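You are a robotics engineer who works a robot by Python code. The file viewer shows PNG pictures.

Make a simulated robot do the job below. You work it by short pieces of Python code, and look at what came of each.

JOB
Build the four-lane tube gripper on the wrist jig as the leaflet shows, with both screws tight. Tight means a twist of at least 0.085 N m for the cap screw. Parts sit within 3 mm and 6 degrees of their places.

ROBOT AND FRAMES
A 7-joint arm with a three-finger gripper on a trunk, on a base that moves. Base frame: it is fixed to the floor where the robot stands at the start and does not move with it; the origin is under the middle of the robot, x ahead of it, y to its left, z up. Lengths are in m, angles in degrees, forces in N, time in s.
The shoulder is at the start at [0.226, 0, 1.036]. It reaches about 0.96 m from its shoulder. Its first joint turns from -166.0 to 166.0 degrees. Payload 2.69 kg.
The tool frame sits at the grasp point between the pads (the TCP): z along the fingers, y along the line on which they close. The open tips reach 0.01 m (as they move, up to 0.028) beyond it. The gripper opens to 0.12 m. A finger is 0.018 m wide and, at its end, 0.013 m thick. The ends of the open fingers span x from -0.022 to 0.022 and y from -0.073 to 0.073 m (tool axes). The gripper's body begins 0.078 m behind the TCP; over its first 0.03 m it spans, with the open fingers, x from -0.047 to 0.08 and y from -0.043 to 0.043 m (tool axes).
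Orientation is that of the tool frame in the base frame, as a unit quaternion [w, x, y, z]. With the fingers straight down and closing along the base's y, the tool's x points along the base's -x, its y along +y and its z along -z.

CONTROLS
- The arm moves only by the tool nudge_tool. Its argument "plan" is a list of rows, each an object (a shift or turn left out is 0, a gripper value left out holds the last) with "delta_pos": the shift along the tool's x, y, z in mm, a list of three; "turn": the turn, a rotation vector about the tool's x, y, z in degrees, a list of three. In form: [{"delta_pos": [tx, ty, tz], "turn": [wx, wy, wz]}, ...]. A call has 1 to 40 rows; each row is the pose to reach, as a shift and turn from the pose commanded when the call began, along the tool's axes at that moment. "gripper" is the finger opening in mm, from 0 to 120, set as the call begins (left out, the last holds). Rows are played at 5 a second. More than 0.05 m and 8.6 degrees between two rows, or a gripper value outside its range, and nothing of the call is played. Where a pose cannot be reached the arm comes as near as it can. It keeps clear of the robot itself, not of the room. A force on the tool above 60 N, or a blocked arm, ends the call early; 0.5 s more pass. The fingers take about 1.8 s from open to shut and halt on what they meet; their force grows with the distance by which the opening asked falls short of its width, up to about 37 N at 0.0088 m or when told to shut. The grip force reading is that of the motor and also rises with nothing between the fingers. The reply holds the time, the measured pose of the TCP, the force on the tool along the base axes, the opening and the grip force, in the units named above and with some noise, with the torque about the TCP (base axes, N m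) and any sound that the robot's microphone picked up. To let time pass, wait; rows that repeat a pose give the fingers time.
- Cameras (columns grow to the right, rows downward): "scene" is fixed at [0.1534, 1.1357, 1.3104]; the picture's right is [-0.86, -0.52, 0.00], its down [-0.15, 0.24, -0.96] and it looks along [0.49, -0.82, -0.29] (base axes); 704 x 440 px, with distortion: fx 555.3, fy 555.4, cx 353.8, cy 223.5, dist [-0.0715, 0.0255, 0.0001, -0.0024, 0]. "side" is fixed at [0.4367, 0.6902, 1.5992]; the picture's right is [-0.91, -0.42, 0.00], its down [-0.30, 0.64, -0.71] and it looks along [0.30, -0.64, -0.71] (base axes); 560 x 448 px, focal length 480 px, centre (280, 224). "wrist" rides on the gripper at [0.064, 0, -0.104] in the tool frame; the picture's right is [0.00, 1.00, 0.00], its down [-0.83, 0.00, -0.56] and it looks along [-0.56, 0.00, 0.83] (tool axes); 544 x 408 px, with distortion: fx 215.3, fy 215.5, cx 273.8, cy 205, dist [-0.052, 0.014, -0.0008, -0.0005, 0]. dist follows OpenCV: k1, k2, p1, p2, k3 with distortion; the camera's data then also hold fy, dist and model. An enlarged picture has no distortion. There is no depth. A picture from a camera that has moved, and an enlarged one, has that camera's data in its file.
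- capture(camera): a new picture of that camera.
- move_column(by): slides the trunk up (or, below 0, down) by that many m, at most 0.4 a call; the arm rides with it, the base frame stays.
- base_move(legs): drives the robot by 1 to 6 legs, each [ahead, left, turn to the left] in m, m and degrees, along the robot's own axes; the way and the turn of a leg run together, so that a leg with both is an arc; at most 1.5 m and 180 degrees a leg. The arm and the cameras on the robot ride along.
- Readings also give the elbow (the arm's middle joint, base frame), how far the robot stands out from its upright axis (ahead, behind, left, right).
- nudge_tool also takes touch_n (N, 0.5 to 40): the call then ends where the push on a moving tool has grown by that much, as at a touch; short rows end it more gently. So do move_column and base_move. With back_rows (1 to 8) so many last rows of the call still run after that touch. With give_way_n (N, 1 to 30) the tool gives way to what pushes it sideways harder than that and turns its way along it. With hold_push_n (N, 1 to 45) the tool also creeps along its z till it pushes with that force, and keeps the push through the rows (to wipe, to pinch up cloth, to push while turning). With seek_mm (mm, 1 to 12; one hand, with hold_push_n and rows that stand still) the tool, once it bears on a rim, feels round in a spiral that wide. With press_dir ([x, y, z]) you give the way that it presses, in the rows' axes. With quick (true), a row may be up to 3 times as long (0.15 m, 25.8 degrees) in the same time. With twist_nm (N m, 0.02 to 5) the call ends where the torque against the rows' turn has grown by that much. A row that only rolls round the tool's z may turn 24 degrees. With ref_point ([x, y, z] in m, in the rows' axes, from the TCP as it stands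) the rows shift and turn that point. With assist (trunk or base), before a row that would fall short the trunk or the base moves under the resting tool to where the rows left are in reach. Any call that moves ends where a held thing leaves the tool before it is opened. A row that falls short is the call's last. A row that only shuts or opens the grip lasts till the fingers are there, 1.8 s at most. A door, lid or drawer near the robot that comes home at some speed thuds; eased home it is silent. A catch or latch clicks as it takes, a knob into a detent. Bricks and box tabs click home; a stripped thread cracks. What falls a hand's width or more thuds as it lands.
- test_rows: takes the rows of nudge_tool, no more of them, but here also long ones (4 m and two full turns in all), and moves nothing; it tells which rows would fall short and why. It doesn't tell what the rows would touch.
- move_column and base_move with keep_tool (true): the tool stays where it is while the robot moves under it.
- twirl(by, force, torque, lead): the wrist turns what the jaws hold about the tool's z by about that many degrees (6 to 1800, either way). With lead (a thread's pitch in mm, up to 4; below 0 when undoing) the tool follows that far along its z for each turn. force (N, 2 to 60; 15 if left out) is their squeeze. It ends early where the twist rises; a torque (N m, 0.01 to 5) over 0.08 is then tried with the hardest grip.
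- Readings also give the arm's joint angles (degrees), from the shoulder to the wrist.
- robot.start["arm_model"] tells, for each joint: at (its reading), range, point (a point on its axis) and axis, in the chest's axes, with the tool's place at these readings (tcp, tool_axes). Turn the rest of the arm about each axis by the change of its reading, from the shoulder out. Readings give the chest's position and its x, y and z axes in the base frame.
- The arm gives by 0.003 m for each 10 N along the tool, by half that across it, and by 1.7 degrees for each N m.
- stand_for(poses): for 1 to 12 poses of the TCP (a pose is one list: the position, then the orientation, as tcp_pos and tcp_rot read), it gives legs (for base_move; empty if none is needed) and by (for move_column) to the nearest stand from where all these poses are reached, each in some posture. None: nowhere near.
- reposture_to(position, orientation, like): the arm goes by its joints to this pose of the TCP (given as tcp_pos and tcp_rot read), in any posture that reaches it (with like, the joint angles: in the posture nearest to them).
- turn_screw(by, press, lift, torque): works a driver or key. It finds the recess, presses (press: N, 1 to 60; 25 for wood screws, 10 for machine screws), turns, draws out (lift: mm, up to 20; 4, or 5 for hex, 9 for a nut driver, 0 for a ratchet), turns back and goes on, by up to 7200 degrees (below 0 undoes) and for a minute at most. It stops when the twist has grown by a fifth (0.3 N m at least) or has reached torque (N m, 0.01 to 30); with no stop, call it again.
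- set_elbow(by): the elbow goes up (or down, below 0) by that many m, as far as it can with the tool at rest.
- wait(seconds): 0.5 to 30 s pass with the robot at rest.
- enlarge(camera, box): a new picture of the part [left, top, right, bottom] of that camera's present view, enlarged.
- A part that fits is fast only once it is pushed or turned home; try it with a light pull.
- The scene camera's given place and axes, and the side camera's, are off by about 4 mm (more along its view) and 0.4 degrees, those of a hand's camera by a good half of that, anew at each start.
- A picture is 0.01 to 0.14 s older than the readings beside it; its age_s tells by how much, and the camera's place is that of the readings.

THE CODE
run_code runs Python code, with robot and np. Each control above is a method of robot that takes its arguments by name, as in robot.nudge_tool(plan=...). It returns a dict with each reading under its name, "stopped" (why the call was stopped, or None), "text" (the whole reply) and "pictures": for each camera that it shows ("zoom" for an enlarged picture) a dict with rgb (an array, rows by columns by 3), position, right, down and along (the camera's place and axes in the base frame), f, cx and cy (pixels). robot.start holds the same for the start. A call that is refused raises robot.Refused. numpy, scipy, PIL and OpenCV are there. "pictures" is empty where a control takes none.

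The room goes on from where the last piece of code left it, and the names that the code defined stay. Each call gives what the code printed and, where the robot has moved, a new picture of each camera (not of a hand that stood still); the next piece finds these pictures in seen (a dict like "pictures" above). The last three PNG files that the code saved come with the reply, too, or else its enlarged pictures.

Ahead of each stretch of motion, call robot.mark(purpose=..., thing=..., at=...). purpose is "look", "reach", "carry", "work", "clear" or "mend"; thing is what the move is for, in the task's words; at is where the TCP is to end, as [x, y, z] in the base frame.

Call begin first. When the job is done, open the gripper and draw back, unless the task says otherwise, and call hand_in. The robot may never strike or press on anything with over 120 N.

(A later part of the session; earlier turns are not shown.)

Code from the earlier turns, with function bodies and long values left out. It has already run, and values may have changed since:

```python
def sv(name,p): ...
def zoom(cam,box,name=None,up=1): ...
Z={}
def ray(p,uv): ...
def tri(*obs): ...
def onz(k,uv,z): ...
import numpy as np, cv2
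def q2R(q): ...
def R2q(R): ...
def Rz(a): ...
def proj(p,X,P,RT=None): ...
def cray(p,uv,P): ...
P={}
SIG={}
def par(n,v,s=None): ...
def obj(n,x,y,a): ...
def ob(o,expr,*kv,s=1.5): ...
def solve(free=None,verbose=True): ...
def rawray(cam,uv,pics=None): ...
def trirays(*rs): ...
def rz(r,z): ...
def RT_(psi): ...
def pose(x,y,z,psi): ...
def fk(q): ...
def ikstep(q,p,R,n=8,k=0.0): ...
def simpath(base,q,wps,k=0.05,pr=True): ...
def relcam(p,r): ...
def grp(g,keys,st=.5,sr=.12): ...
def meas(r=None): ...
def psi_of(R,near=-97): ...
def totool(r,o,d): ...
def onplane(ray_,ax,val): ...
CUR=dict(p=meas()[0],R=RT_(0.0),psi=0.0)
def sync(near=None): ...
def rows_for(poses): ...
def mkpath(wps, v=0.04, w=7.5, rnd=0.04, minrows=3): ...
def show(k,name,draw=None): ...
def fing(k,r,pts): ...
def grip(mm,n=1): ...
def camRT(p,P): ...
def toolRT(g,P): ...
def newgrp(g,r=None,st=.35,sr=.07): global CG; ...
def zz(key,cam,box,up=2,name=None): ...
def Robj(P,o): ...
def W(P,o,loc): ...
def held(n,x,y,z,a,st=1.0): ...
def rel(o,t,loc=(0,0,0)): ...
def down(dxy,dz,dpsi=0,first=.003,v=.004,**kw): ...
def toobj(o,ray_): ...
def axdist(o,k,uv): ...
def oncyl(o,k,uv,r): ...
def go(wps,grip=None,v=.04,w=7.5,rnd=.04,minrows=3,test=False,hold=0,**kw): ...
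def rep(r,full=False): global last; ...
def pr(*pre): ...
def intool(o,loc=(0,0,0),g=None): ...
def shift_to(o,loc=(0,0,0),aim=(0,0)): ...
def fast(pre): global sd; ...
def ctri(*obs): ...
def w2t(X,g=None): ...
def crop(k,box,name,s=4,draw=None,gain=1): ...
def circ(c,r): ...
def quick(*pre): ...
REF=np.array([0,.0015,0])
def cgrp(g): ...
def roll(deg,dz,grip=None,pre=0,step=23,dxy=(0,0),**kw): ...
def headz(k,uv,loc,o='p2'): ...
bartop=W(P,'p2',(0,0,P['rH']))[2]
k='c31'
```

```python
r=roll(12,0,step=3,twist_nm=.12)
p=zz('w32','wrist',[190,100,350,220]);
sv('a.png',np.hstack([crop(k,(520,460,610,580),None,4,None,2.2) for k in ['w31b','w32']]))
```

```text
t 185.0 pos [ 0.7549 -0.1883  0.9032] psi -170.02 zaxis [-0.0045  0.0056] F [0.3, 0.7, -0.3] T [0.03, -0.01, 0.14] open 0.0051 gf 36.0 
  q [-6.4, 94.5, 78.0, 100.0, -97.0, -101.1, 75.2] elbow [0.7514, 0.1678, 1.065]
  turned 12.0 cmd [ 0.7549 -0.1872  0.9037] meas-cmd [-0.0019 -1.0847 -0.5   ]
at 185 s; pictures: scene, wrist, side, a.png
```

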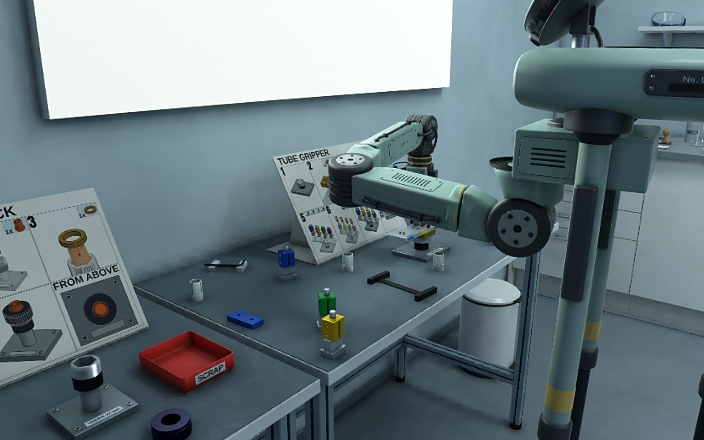

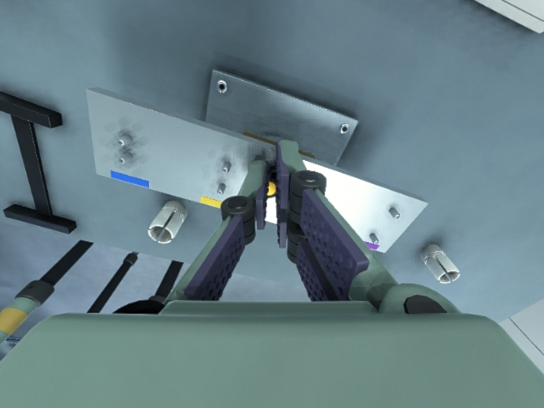

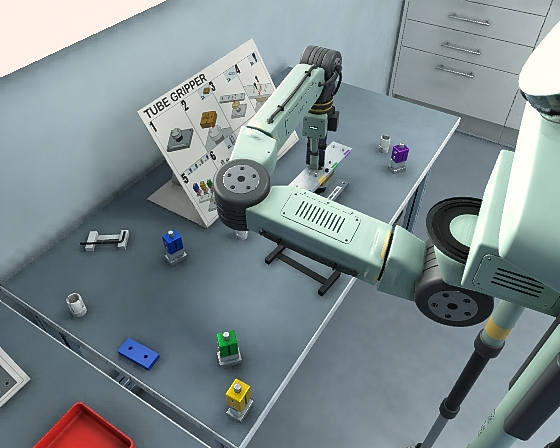

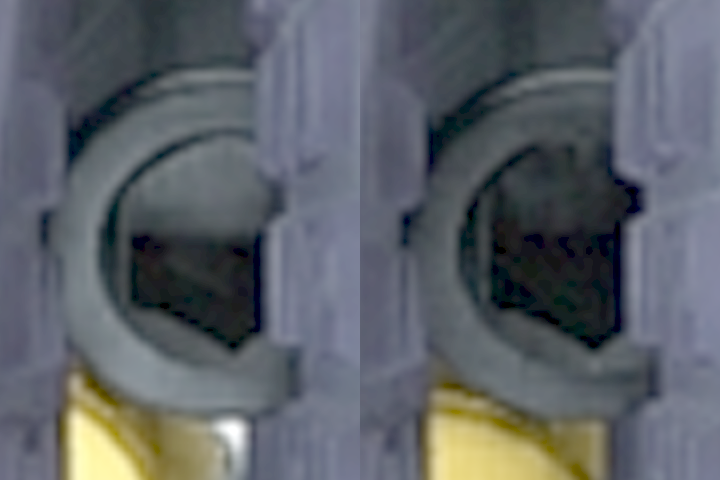

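```python
sv('a.png',np.vstack([np.hstack([crop(k,(480,490,640,640),None,2,None,2.2) for k in ks]) for ks in (['w15','w16','w17','w18'],['w19','w20','w21','w22'])]))
sv('b.png',np.hstack([crop(k,(500,460,640,600),None,3,None,2.2) for k in ['w27','w28','w29']]))
```

```text
at 185 s; pictures: a.png, b.png
```

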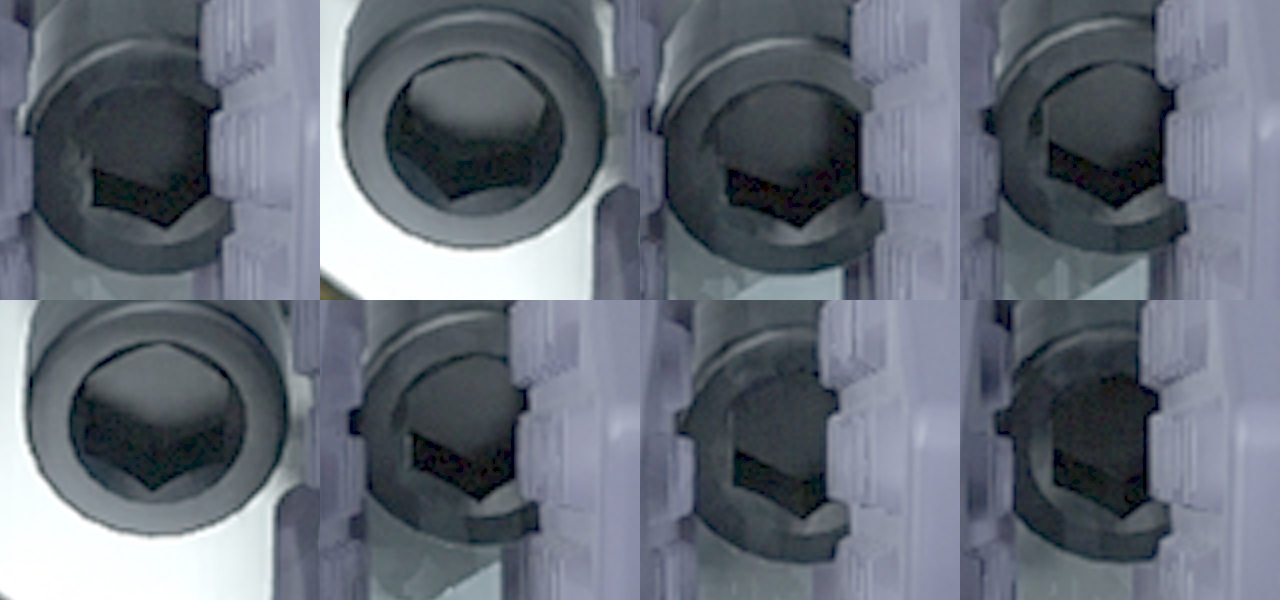

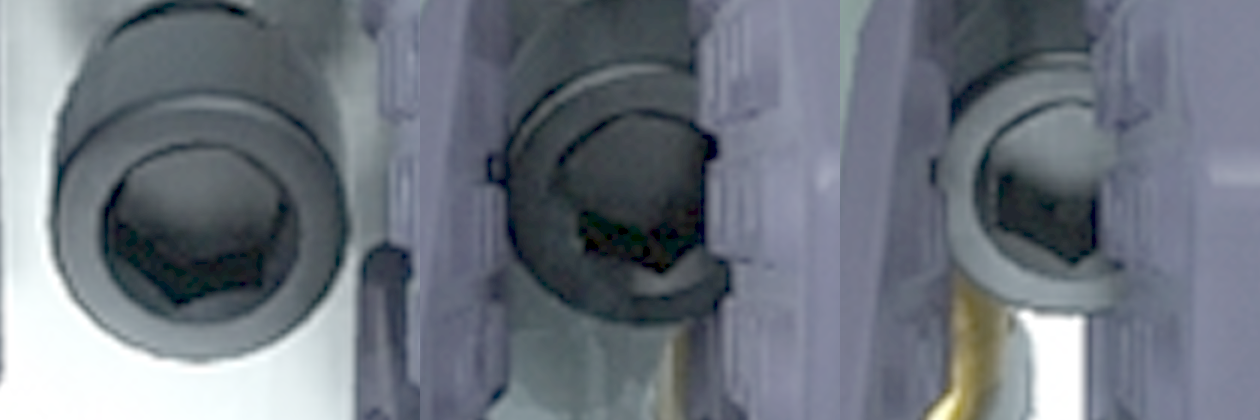

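```python
robot.mark(purpose='clear',thing='second cap screw',at=[CUR['p'][0],CUR['p'][1],0.915])
r=grip(13)
cB=CUR['p']+CUR['R']@REF;cA=cB-Rz(P['p6_a'])@np.array([0,.034,0]);ps=-143.4
tA=cA-RT_(ps)@REF
robot.mark(purpose='reach',thing='first cap screw',at=[tA[0],tA[1],0.903])
x,y,z=CUR['p']
r=go([(x,y,z+.016,CUR['psi']),(tA[0],tA[1],z+.016,ps),(tA[0],tA[1],z-.0005,ps)],v=.011,rnd=.006)
cgrp('g33');p=zz('w33','wrist',[213,115,333,205],name='a.png')
print(w2t(rz(cray(Z['w33'],(556,552),P),bartop+.006)))
```

```text
t 185.6 pos [ 0.7549 -0.1884  0.9031] psi -170.71 zaxis [-0.0065  0.0055] F [0.7, 0.2, 0.2] T [-0.05, -0.01, -0.05] open 0.0126 gf 0.2 
  q [-6.4, 94.5, 78.0, 100.0, -97.0, -101.2, 75.9] elbow [0.7513, 0.1627, 1.064]
  >> mean force: [-0.23, 0.16, 0.66]
t 187.7 pos [ 0.7209 -0.1816  0.9031] psi -143.89 zaxis [0. 0.] F [-0.3, -0.4, 0.9] T [-0.01, -0.03, 0.02] open 0.0126 gf 0.0 
  q [-8.1, 99.8, 81.7, 106.3, -101.8, -95.2, 44.4] elbow [0.7462, 0.1756, 1.0996]
  rows 9 cmd [ 0.7206 -0.1825  0.9032] -143.4 meas-cmd mm [ 0.2714  0.8947 -0.1   ]
[ 0.404   1.5653 21.8313]
at 188 s; pictures: scene, wrist, side, a.png
```

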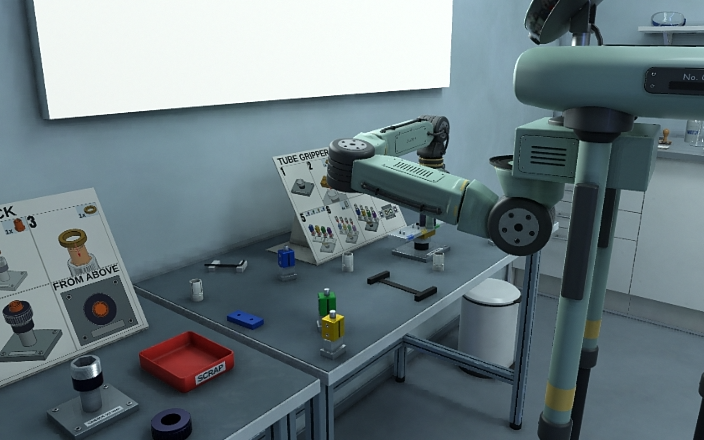

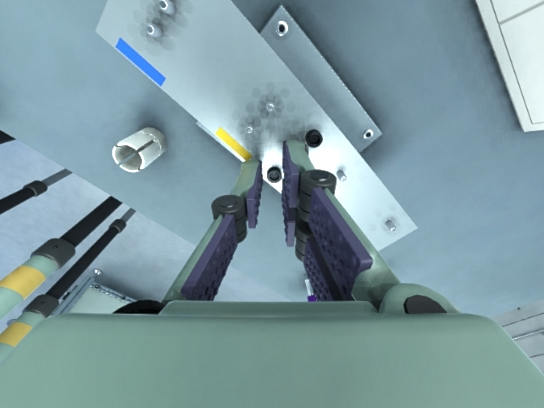

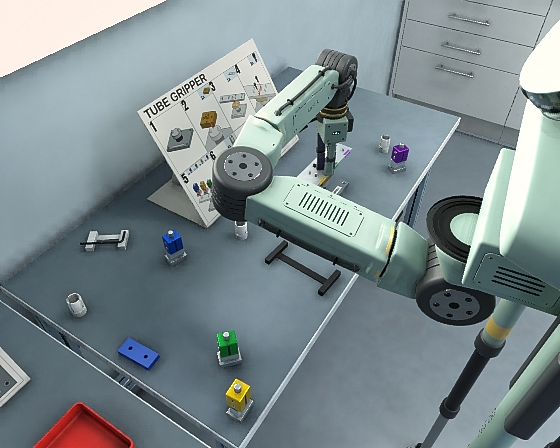

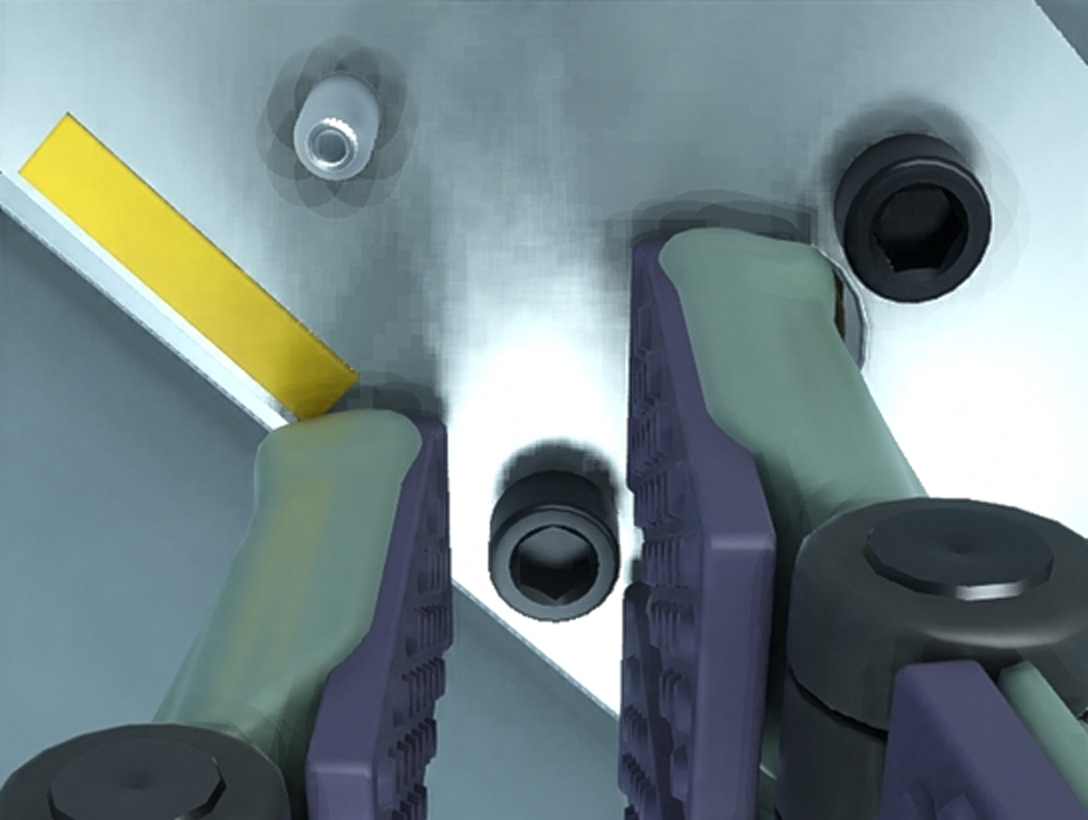

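```python
robot.mark(purpose='work',thing='first cap screw',at=[float(v) for v in CUR['p']])
r=roll(16,0,grip=2,pre=4,step=3,twist_nm=.24)
cgrp('g34')
p=zz('w34','wrist',[70,0,430,270],name='a.png');p=zz('c34','scene',[365,195,482,268],name='b.png')
```

```text
t 191.4 pos [ 0.7206 -0.1813  0.9033] psi -159.15 zaxis [-0.0023  0.0016] F [0.0, 0.7, 1.1] T [-0.02, -0.01, 0.16] open 0.0052 gf 35.9 
  q [-7.8, 98.2, 80.5, 106.2, -100.8, -96.9, 59.4] elbow [0.7484, 0.1716, 1.0898]
  turned 16.0 cmd [ 0.721  -0.1823  0.9032] meas-cmd [-0.3952  0.9949  0.1   ]
at 191 s; pictures: scene, wrist, side, a.png, b.png
```

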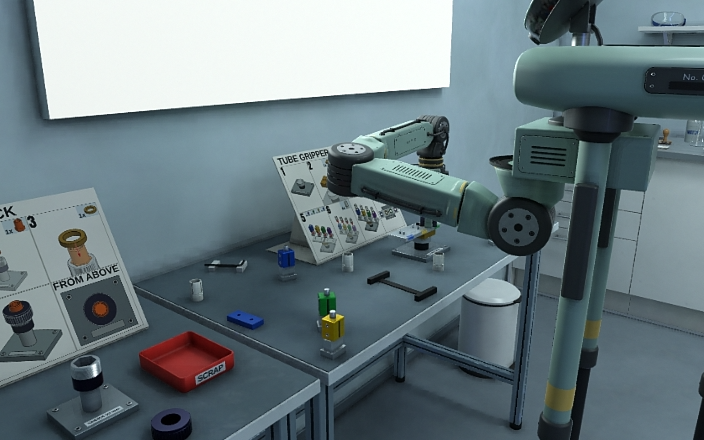

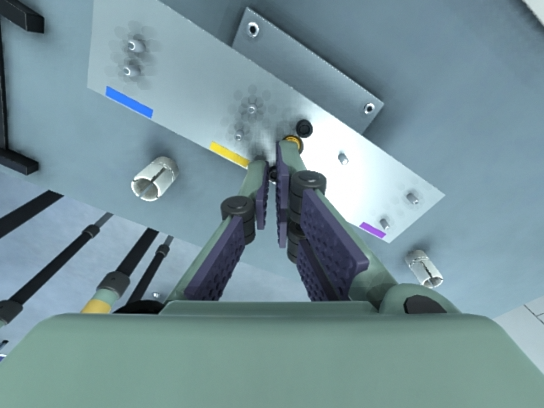

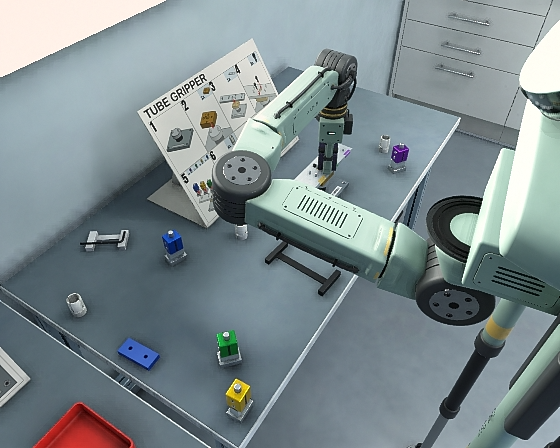

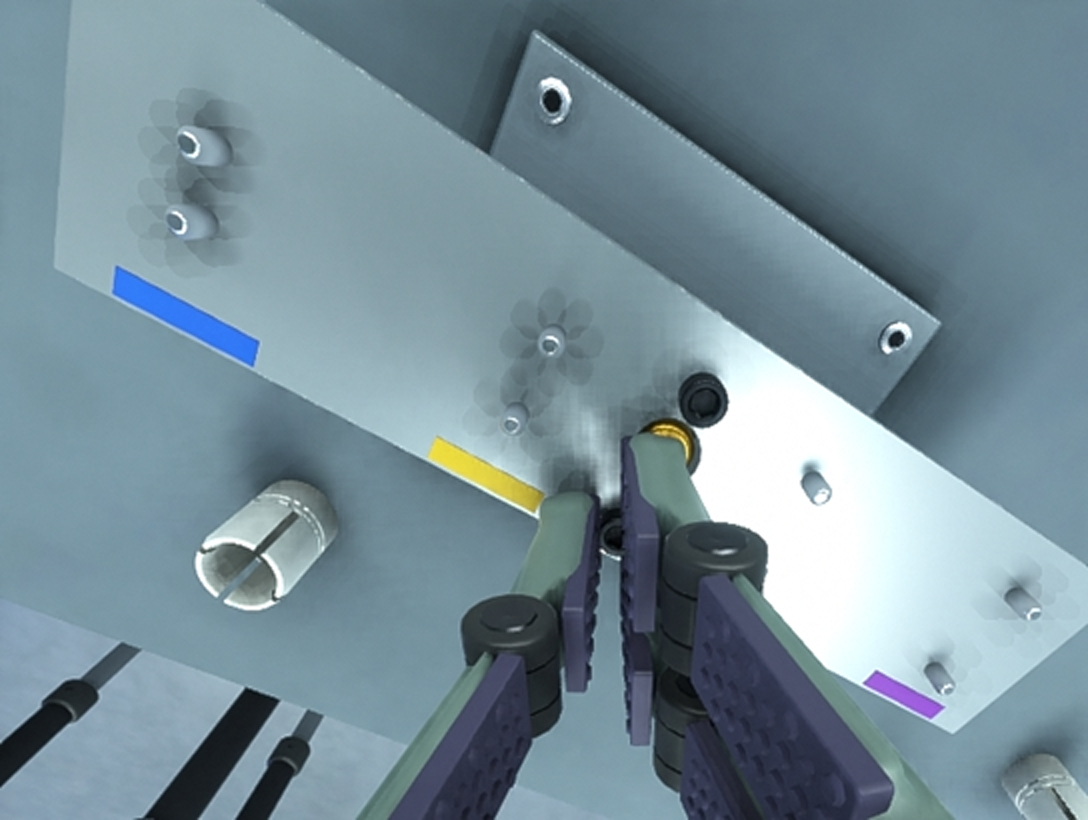

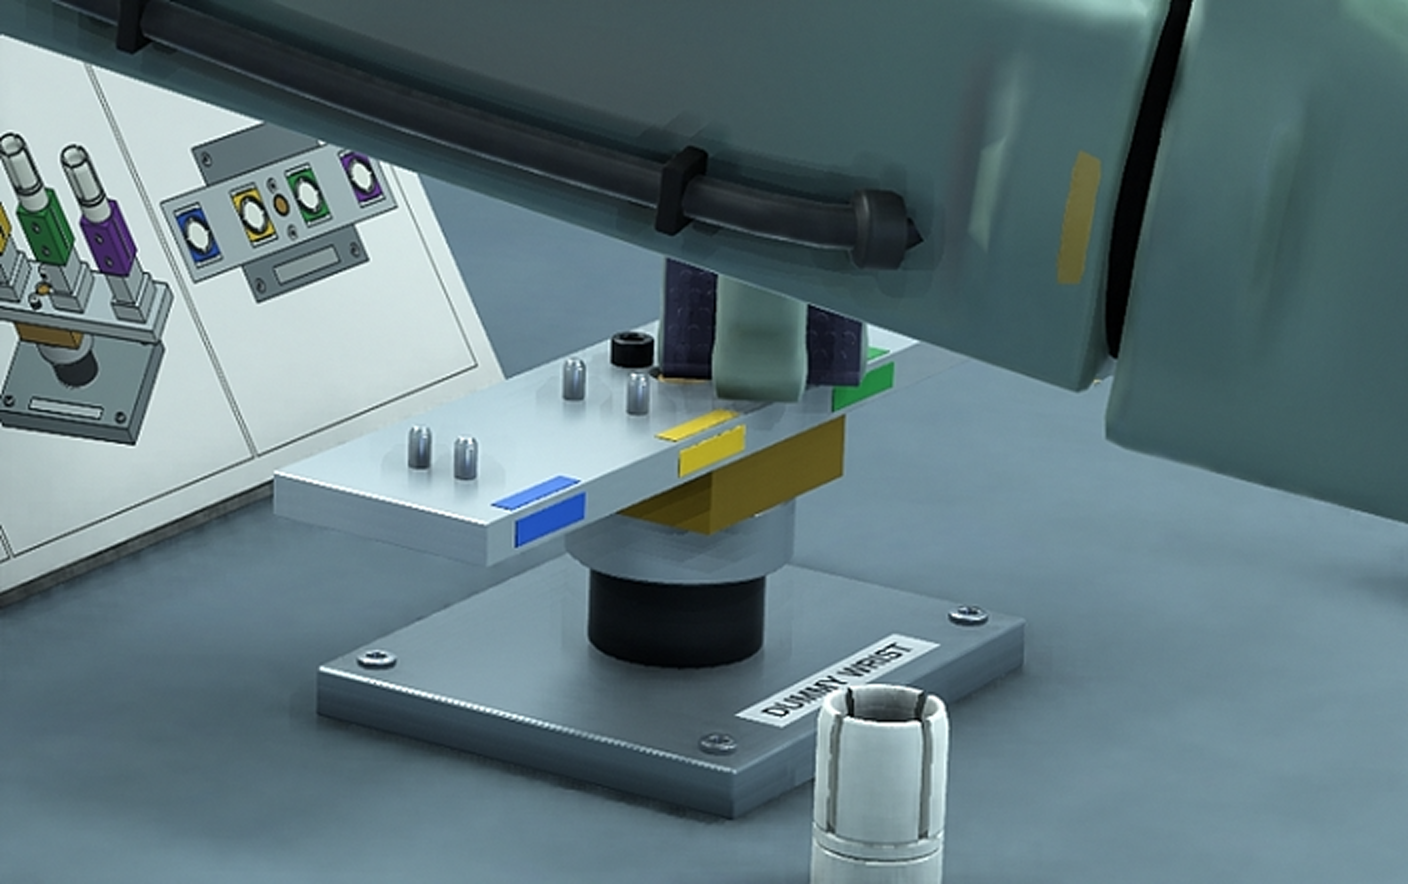

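```python
r=roll(-2.1,0,step=2,dxy=(-.1,-.7))
robot.mark(purpose='clear',thing='first cap screw',at=[CUR['p'][0],CUR['p'][1],0.94])
r=grip(13)
cgrp('g35')
p=zz('w35','wrist',[70,0,430,270],name='a.png');p=zz('c35','scene',[365,195,482,268],name='b.png')
```

```text
t 192.1 pos [ 0.7206 -0.1815  0.9033] psi -157.74 zaxis [-0.0031  0.0055] F [-0.2, -1.2, -0.2] T [0.02, -0.02, -0.03] open 0.0052 gf 35.6 
  q [-7.8, 98.2, 80.5, 106.2, -100.8, -96.9, 58.1] elbow [0.7496, 0.172, 1.0919]
  turned -2.1 cmd [ 0.7208 -0.183   0.9032] meas-cmd [-0.2441  1.5152  0.1   ]
t 192.7 pos [ 0.7207 -0.1816  0.9032] psi -157.63 zaxis [-0.0027  0.0035] F [0.6, -0.1, -0.4] T [-0.02, 0.03, -0.01] open 0.0129 gf 0.0 
  q [-7.8, 98.2, 80.5, 106.1, -100.8, -96.9, 58.0] elbow [0.7496, 0.172, 1.0919]
  >> mean force: [0.09, 0.05, 0.8]
at 193 s; pictures: scene, wrist, side, a.png, b.png
```

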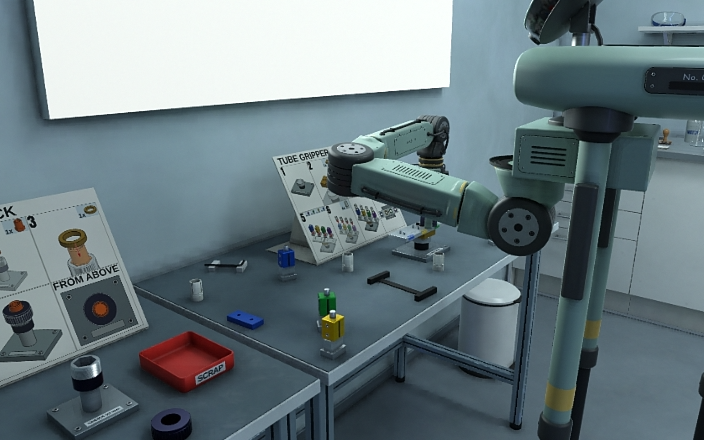

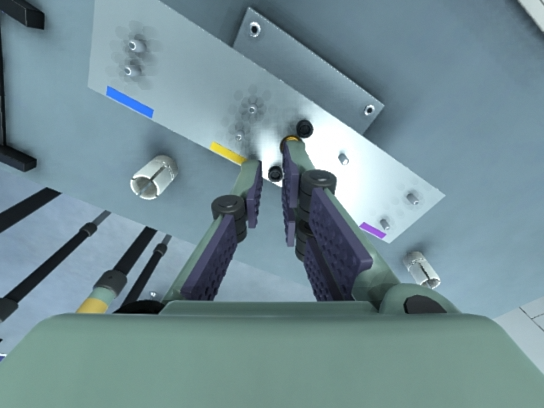

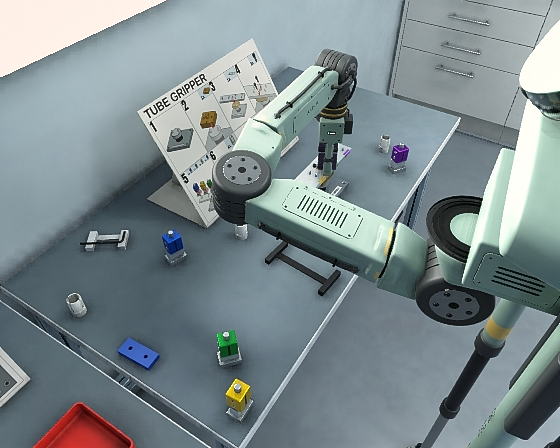

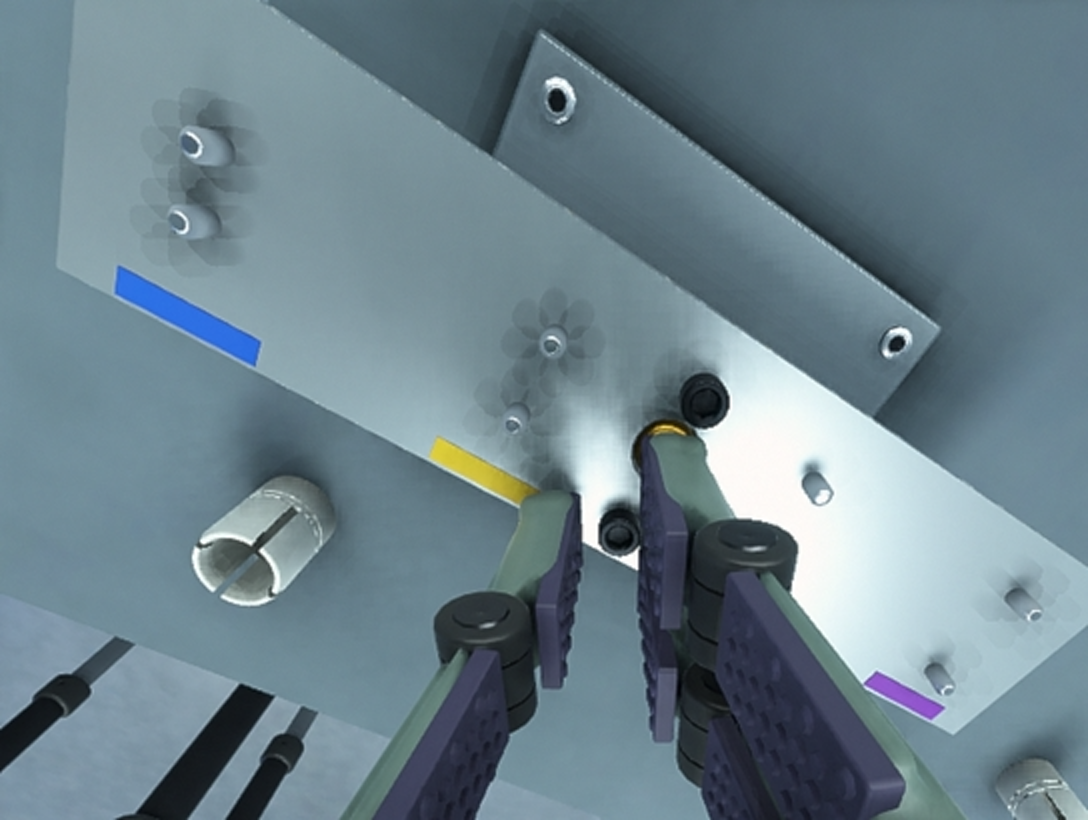

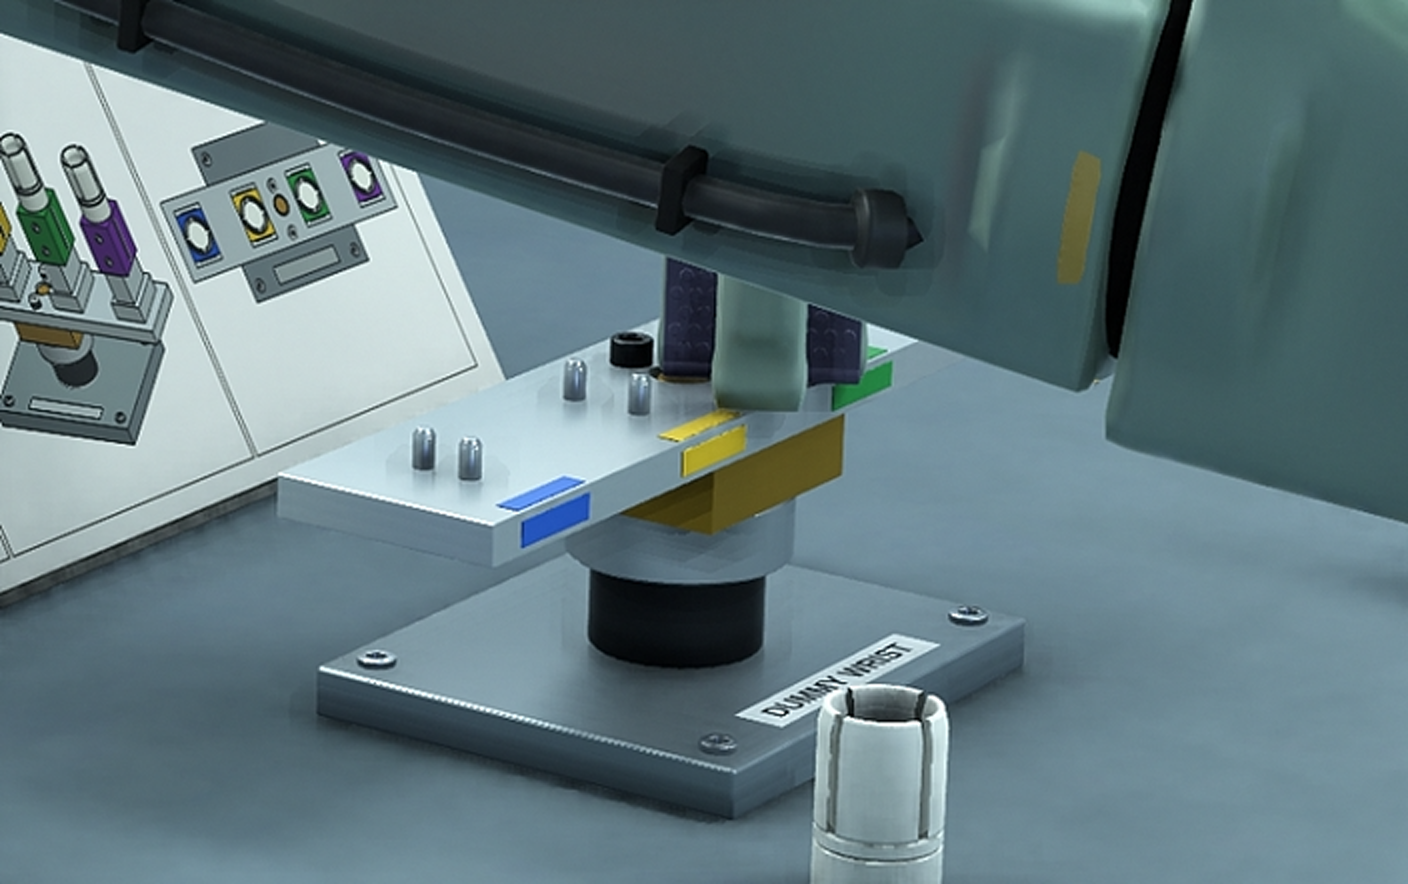

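```python
obj('p7',741.6,-187,-97.8);par('p7_z',52);SIG['p7_z']=(P['pr_z'],.05)
k='w35'
ob('p7','(-rL,-rW,rH)',(k,(57,266)));ob('p7','(rL,-rW,rH)',(k,(954,735)),s=2);ob('p7','(lx0,ly0,rH+rP)',(k,(190,144)));ob('p7','(lx0,-ly0,rH+rP)',(k,(178,222)));ob('p7','(lx1,ly1,rH+rP)',(k,(552,346)));ob('p7','(lx1,-ly1,rH+rP)',(k,(513,425)));ob('p7','(lx3,ly3,rH+rP)',(k,(1036,613)));ob('p7','(lx3,-ly3,rH+rP)',(k,(948,689)));ob('p7','(lx2,ly2,rH+rP)',(k,(824,496)))
ob('jig','(-jL+jS,jW-jS,jSz)',(k,(558,100)));ob('jig','(jL-jS,jW-jS,jSz)',(k,(897,342)))
k='c35'
ob('p7','(-rL,rW,rH)',(k,(278,474)));ob('p7','(-rL,-rW,rH)',(k,(494,526)))
quick('p7_','g35_');rel('p7','jig')
tp,tR=toolRT('g35',P);CUR.update(p=tp.copy(),psi=psi_of(tR,CUR['psi']));CUR['R']=meas()[1]
print(CUR)
r=go([(CUR['p'][0],CUR['p'][1],.93,CUR['psi']+3)],v=.03)
yx,yy,ya=P['yel_x']/1e3,P['yel_y']/1e3,P['yel_a']
robot.mark(purpose='reach',thing='yellow cylinder',at=[yx,yy,0.873])
wps=[(.72,-.13,.96,-140),(.70,.2,.96,-45),(yx,yy,.96,ya+90),(yx,yy,.922,ya+90)]
go(wps,test=True)
r=go(wps,grip=50,rnd=.06,w=8.1)
cgrp('g36')
p=zz('w36','wrist',[205,95,345,200],name='a.png')
p=zz('s36','side',[272,133,365,207.4],name='b.png')
```

```text
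rms 0.534315743961213
g35_t0=0.34(0.27)  g35_r0=0.15(0.12)  g35_t1=1.13(0.31)  g35_r1=0.07(0.13)  g35_t2=0.55(0.19)  g35_r2=-0.28(0.14)  p7_x=741.97(0.27)  p7_y=-186.71(0.27)  p7_a=-97.55(0.14)  p7_z=51.94(0.05)
p7 minus jig world mm [ 0.4605  0.2846 51.9408] yaw -0.5476165471320087 tilt None None
{'p': array([ 0.7212, -0.1819,  0.9038]), 'R': array([[ 0.9247,  0.3806, -0.0027],
       [ 0.3806, -0.9247,  0.0035],
       [-0.0012, -0.0043, -1.    ]]), 'psi': np.float64(-157.5763852768331)}
t 193.8 pos [ 0.7214 -0.1826  0.93  ] psi -154.35 zaxis [ 0.0028 -0.0035] F [0.5, 0.5, -0.6] T [-0.01, 0.01, -0.05] open 0.0129 gf 0.1 
  q [-7.8, 100.3, 78.4, 105.3, -102.9, -98.0, 55.0] elbow [0.7457, 0.1742, 1.1046]
  rows 4 cmd [ 0.7212 -0.1819  0.93  ] -154.58 meas-cmd mm [ 0.2109 -0.7146  0.    ]
24 every row is in reach
t 198.7 pos [0.6473 0.393  0.9201] psi -3.90 zaxis [-0.0001 -0.002 ] F [-0.2, 0.3, -0.2] T [0.0, 0.0, 0.02] open 0.0502 gf 0.0 
  q [-108.9, 99.1, 72.9, 130.2, -108.2, -96.9, -19.8] elbow [0.308, 0.5085, 1.0994]
  rows 22 cmd [0.6486 0.3935 0.922 ] -4.15 meas-cmd mm [-1.2842 -0.4714 -1.9   ]
at 199 s; pictures: scene, wrist, side, a.png, b.png
```

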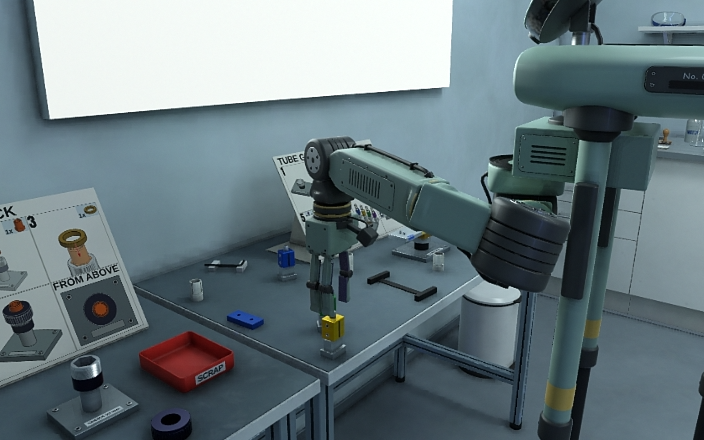

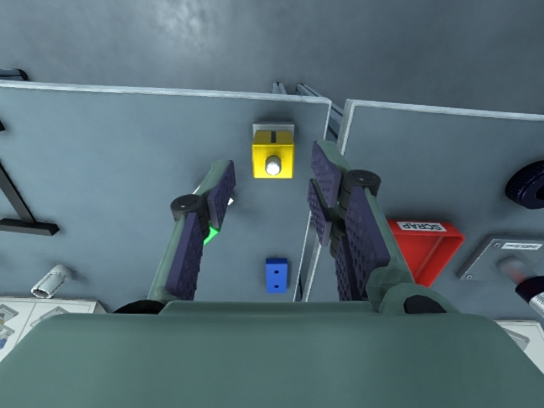

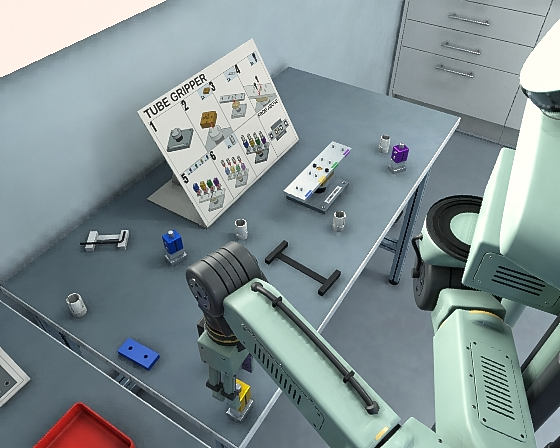

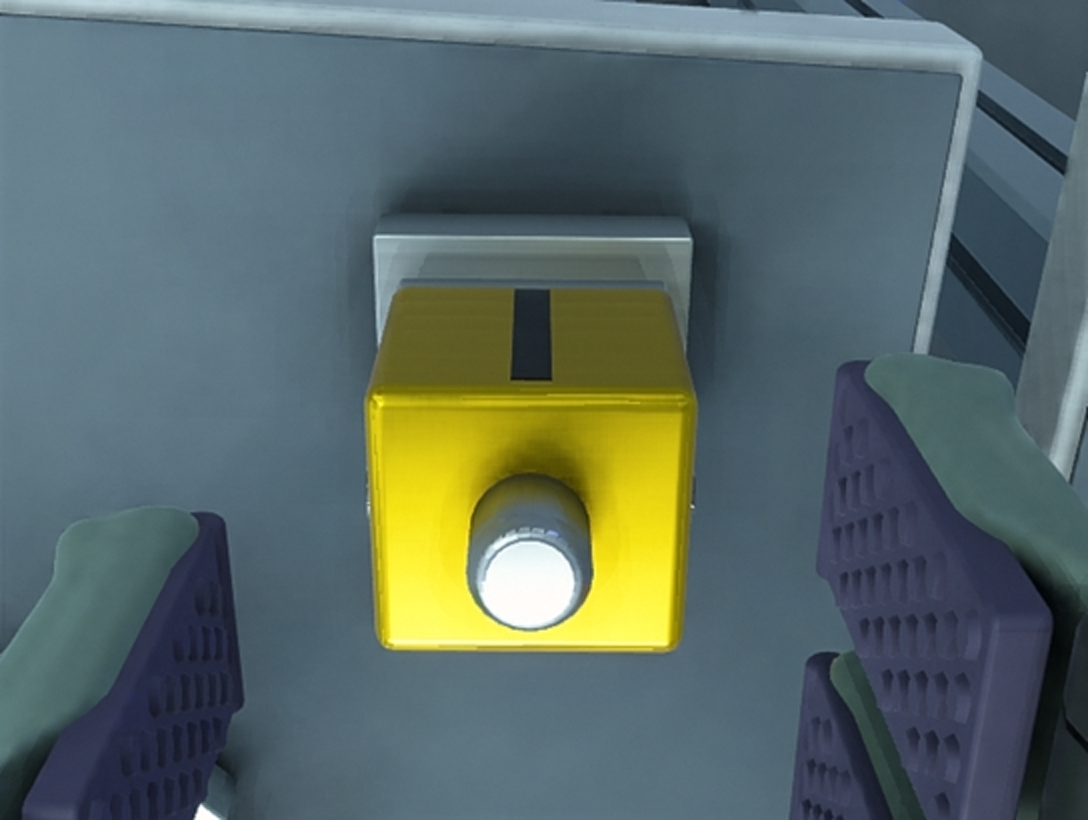

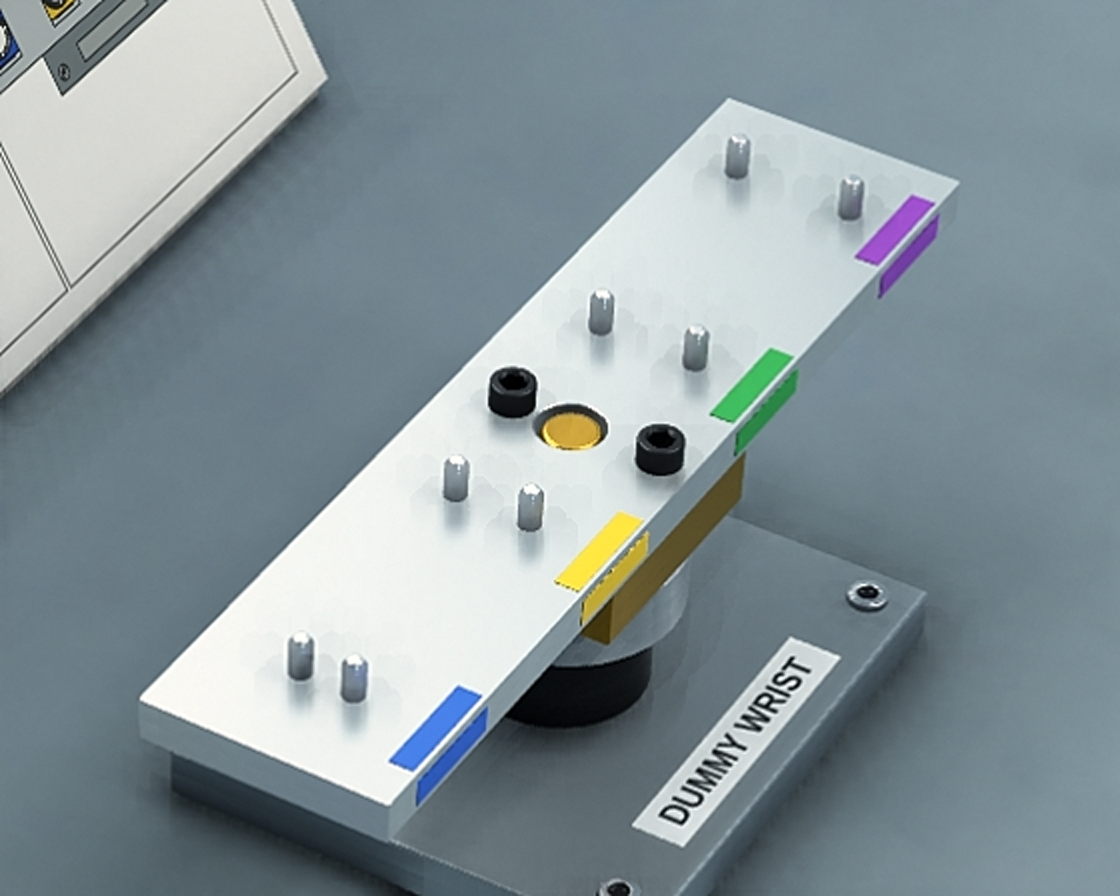

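```python
for n,v in dict(cW=14,sw=2,sz0=37,sz1=69).items(): par(n,v)
def stripe(o,k,tl,tr,bl,br,sx=1,sy=-1,s=1.5):
    for uv,a,z in [(tl,-1,'sz1'),(tr,1,'sz1'),(bl,-1,'sz0'),(br,1,'sz0')]:
        if uv is not None: ob(o,'(%d*sw,%d*cW,%s)'%(a*sx,sy,z),(k,uv),s=s)
stripe('yel','c_gy',(771,407),(787,400),(773,595),(789,587))
stripe('grn','s_gy',(471,215),(492,211),(481,303),(501,298));stripe('grn','c_gy',(640,161),(663,160),(643,333),None)
stripe('blu','c_blu',(398,342),(415,341),(402,495),(419,494));stripe('blu','s_blu',(215,404),(233,397),(240,520),(258,512))
stripe('pur','w1_pur',(548,233),(579,256),(646,184),(678,205),sx=-1,s=2)
k='w36'
stripe('yel',k,(511,380),(552,381),(514,290),(551,290),sx=-1)
ob('yel','(fL,-fW,fH)',(k,(373,236)));ob('yel','(-fL,-fW,fH)',(k,(693,238)));ob('yel','(0,0,cH)',(k,(529,580)))
k='s36'
ob('p7','(-rL,rW,rH)',(k,(139,699)));ob('p7','(-rL,-rW,rH)',(k,(391,806)));ob('p7','(rL,rW,rH)',(k,(729,98)));ob('p7','(rL,-rW,rH)',(k,(960,182)))
quick('g36_','yel_','grn_','blu_','pur_','cW','sw','sz','p7_')
print(intool('yel',(0,0,60)))
```

```text
rms 0.6365614474422122
  big pur (1*sw,-1*cW,sz0) w1_pur [ 5.2194 -0.3896]
blu_x=939.62(0.12)  blu_y=154.12(0.12)  blu_a=-115.52(0.39)  grn_x=711.90(0.10)  grn_y=318.33(0.08)  grn_a=-138.67(0.29)  yel_x=648.54(0.10)  yel_y=393.46(0.11)  yel_a=-94.25(0.24)  pur_x=585.53(0.07)  pur_y=-361.92(0.08)  pur_a=-130.03(0.23)  p7_x=741.90(0.09)  p7_y=-186.72(0.09)  p7_a=-97.62(0.05)  p7_z=51.93(0.05)  g36_t0=-1.99(0.34)  g36_r0=-0.12(0.11)  g36_t1=-0.59(0.18)  g36_r1=-0.02(0.12)  g36_t2=-1.39(0.72)  g36_r2=0.02(0.14)  cW=13.99(0.09)  sw=1.96(0.05)  sz0=36.53(0.15)  sz1=68.72(0.13)
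(array([-1.8653,  0.8416, 60.6195]), np.float64(-4.128869086575557))
at 199 s; pictures: none, as the robot has not moved
```

```python
d=shift_to('yel',(0,0,60),aim=(-.5,.2));x,y=CUR['p'][:2]+d;ps=CUR['psi']-.1
r=go([(x,y,.905,ps),(x,y,.874,ps)],v=.022,rnd=.008)
r=grip(20)
cgrp('g37');p=zz('w37','wrist',[205,110,345,215],name='a.png')
ZP=CUR['p'][2]
def lane(i,o='p7'): return W(P,o,(P['lx%d'%i],0,P['rH']))
L=lane(1);ps=P['p7_a'];T=L-RT_(ps)@np.array([-.0005,.0002,0])+np.array([.0008,-.0003,0])
zseat=ZP+(L[2]-.8)
robot.mark(purpose='carry',thing='yellow cylinder',at=[T[0],T[1],zseat])
r=go([(x,y,.985,CUR['psi']),(.70,.16,.99,-55),(T[0],T[1],.99,ps),(T[0],T[1],zseat+.014,ps)],rnd=.05)
cgrp('g38')
p=zz('w38','wrist',[185,20,365,215],name='b.png')
p=zz('c38','scene',[365,175,482,248],name='c.png')
```

```text
t 200.0 pos [0.648  0.3936 0.8724] psi -4.01 zaxis [0. 0.] F [0.2, 0.3, 0.0] T [-0.01, -0.02, -0.03] open 0.0502 gf 0.0 
  q [-108.8, 95.3, 79.3, 132.4, -101.2, -94.2, -20.5] elbow [0.3091, 0.5123, 1.0733]
  rows 5 cmd [0.65  0.394 0.874] -4.25 meas-cmd mm [-1.9921 -0.413  -1.6   ]
t 201.0 pos [0.6481 0.3936 0.8725] psi -4.01 zaxis [0. 0.] F [-0.1, 0.2, -0.5] T [0.04, 0.0, 0.02] open 0.0322 gf 35.9 
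  q [-108.7, 95.4, 79.3, 132.4, -101.2, -94.2, -20.5] elbow [0.3101, 0.5111, 1.0774]
  >> mean force: [0.27, 0.19, -0.13]
t 205.4 pos [ 0.7459 -0.1574  0.9623] psi -97.70 zaxis [-0.0043 -0.0011] F [0.0, -0.5, -1.3] T [0.01, -0.03, -0.03] open 0.0322 gf 36.7 
  q [-12.6, 107.4, 79.1, 102.6, -109.7, -96.3, 4.9] elbow [0.7316, 0.2032, 1.1471]
  rows 20 cmd [ 0.7467 -0.1554  0.9633] -97.62 meas-cmd mm [-0.8285 -2.0449 -1.0457]
at 205 s; pictures: scene, wrist, side, a.png, b.png, c.png
```

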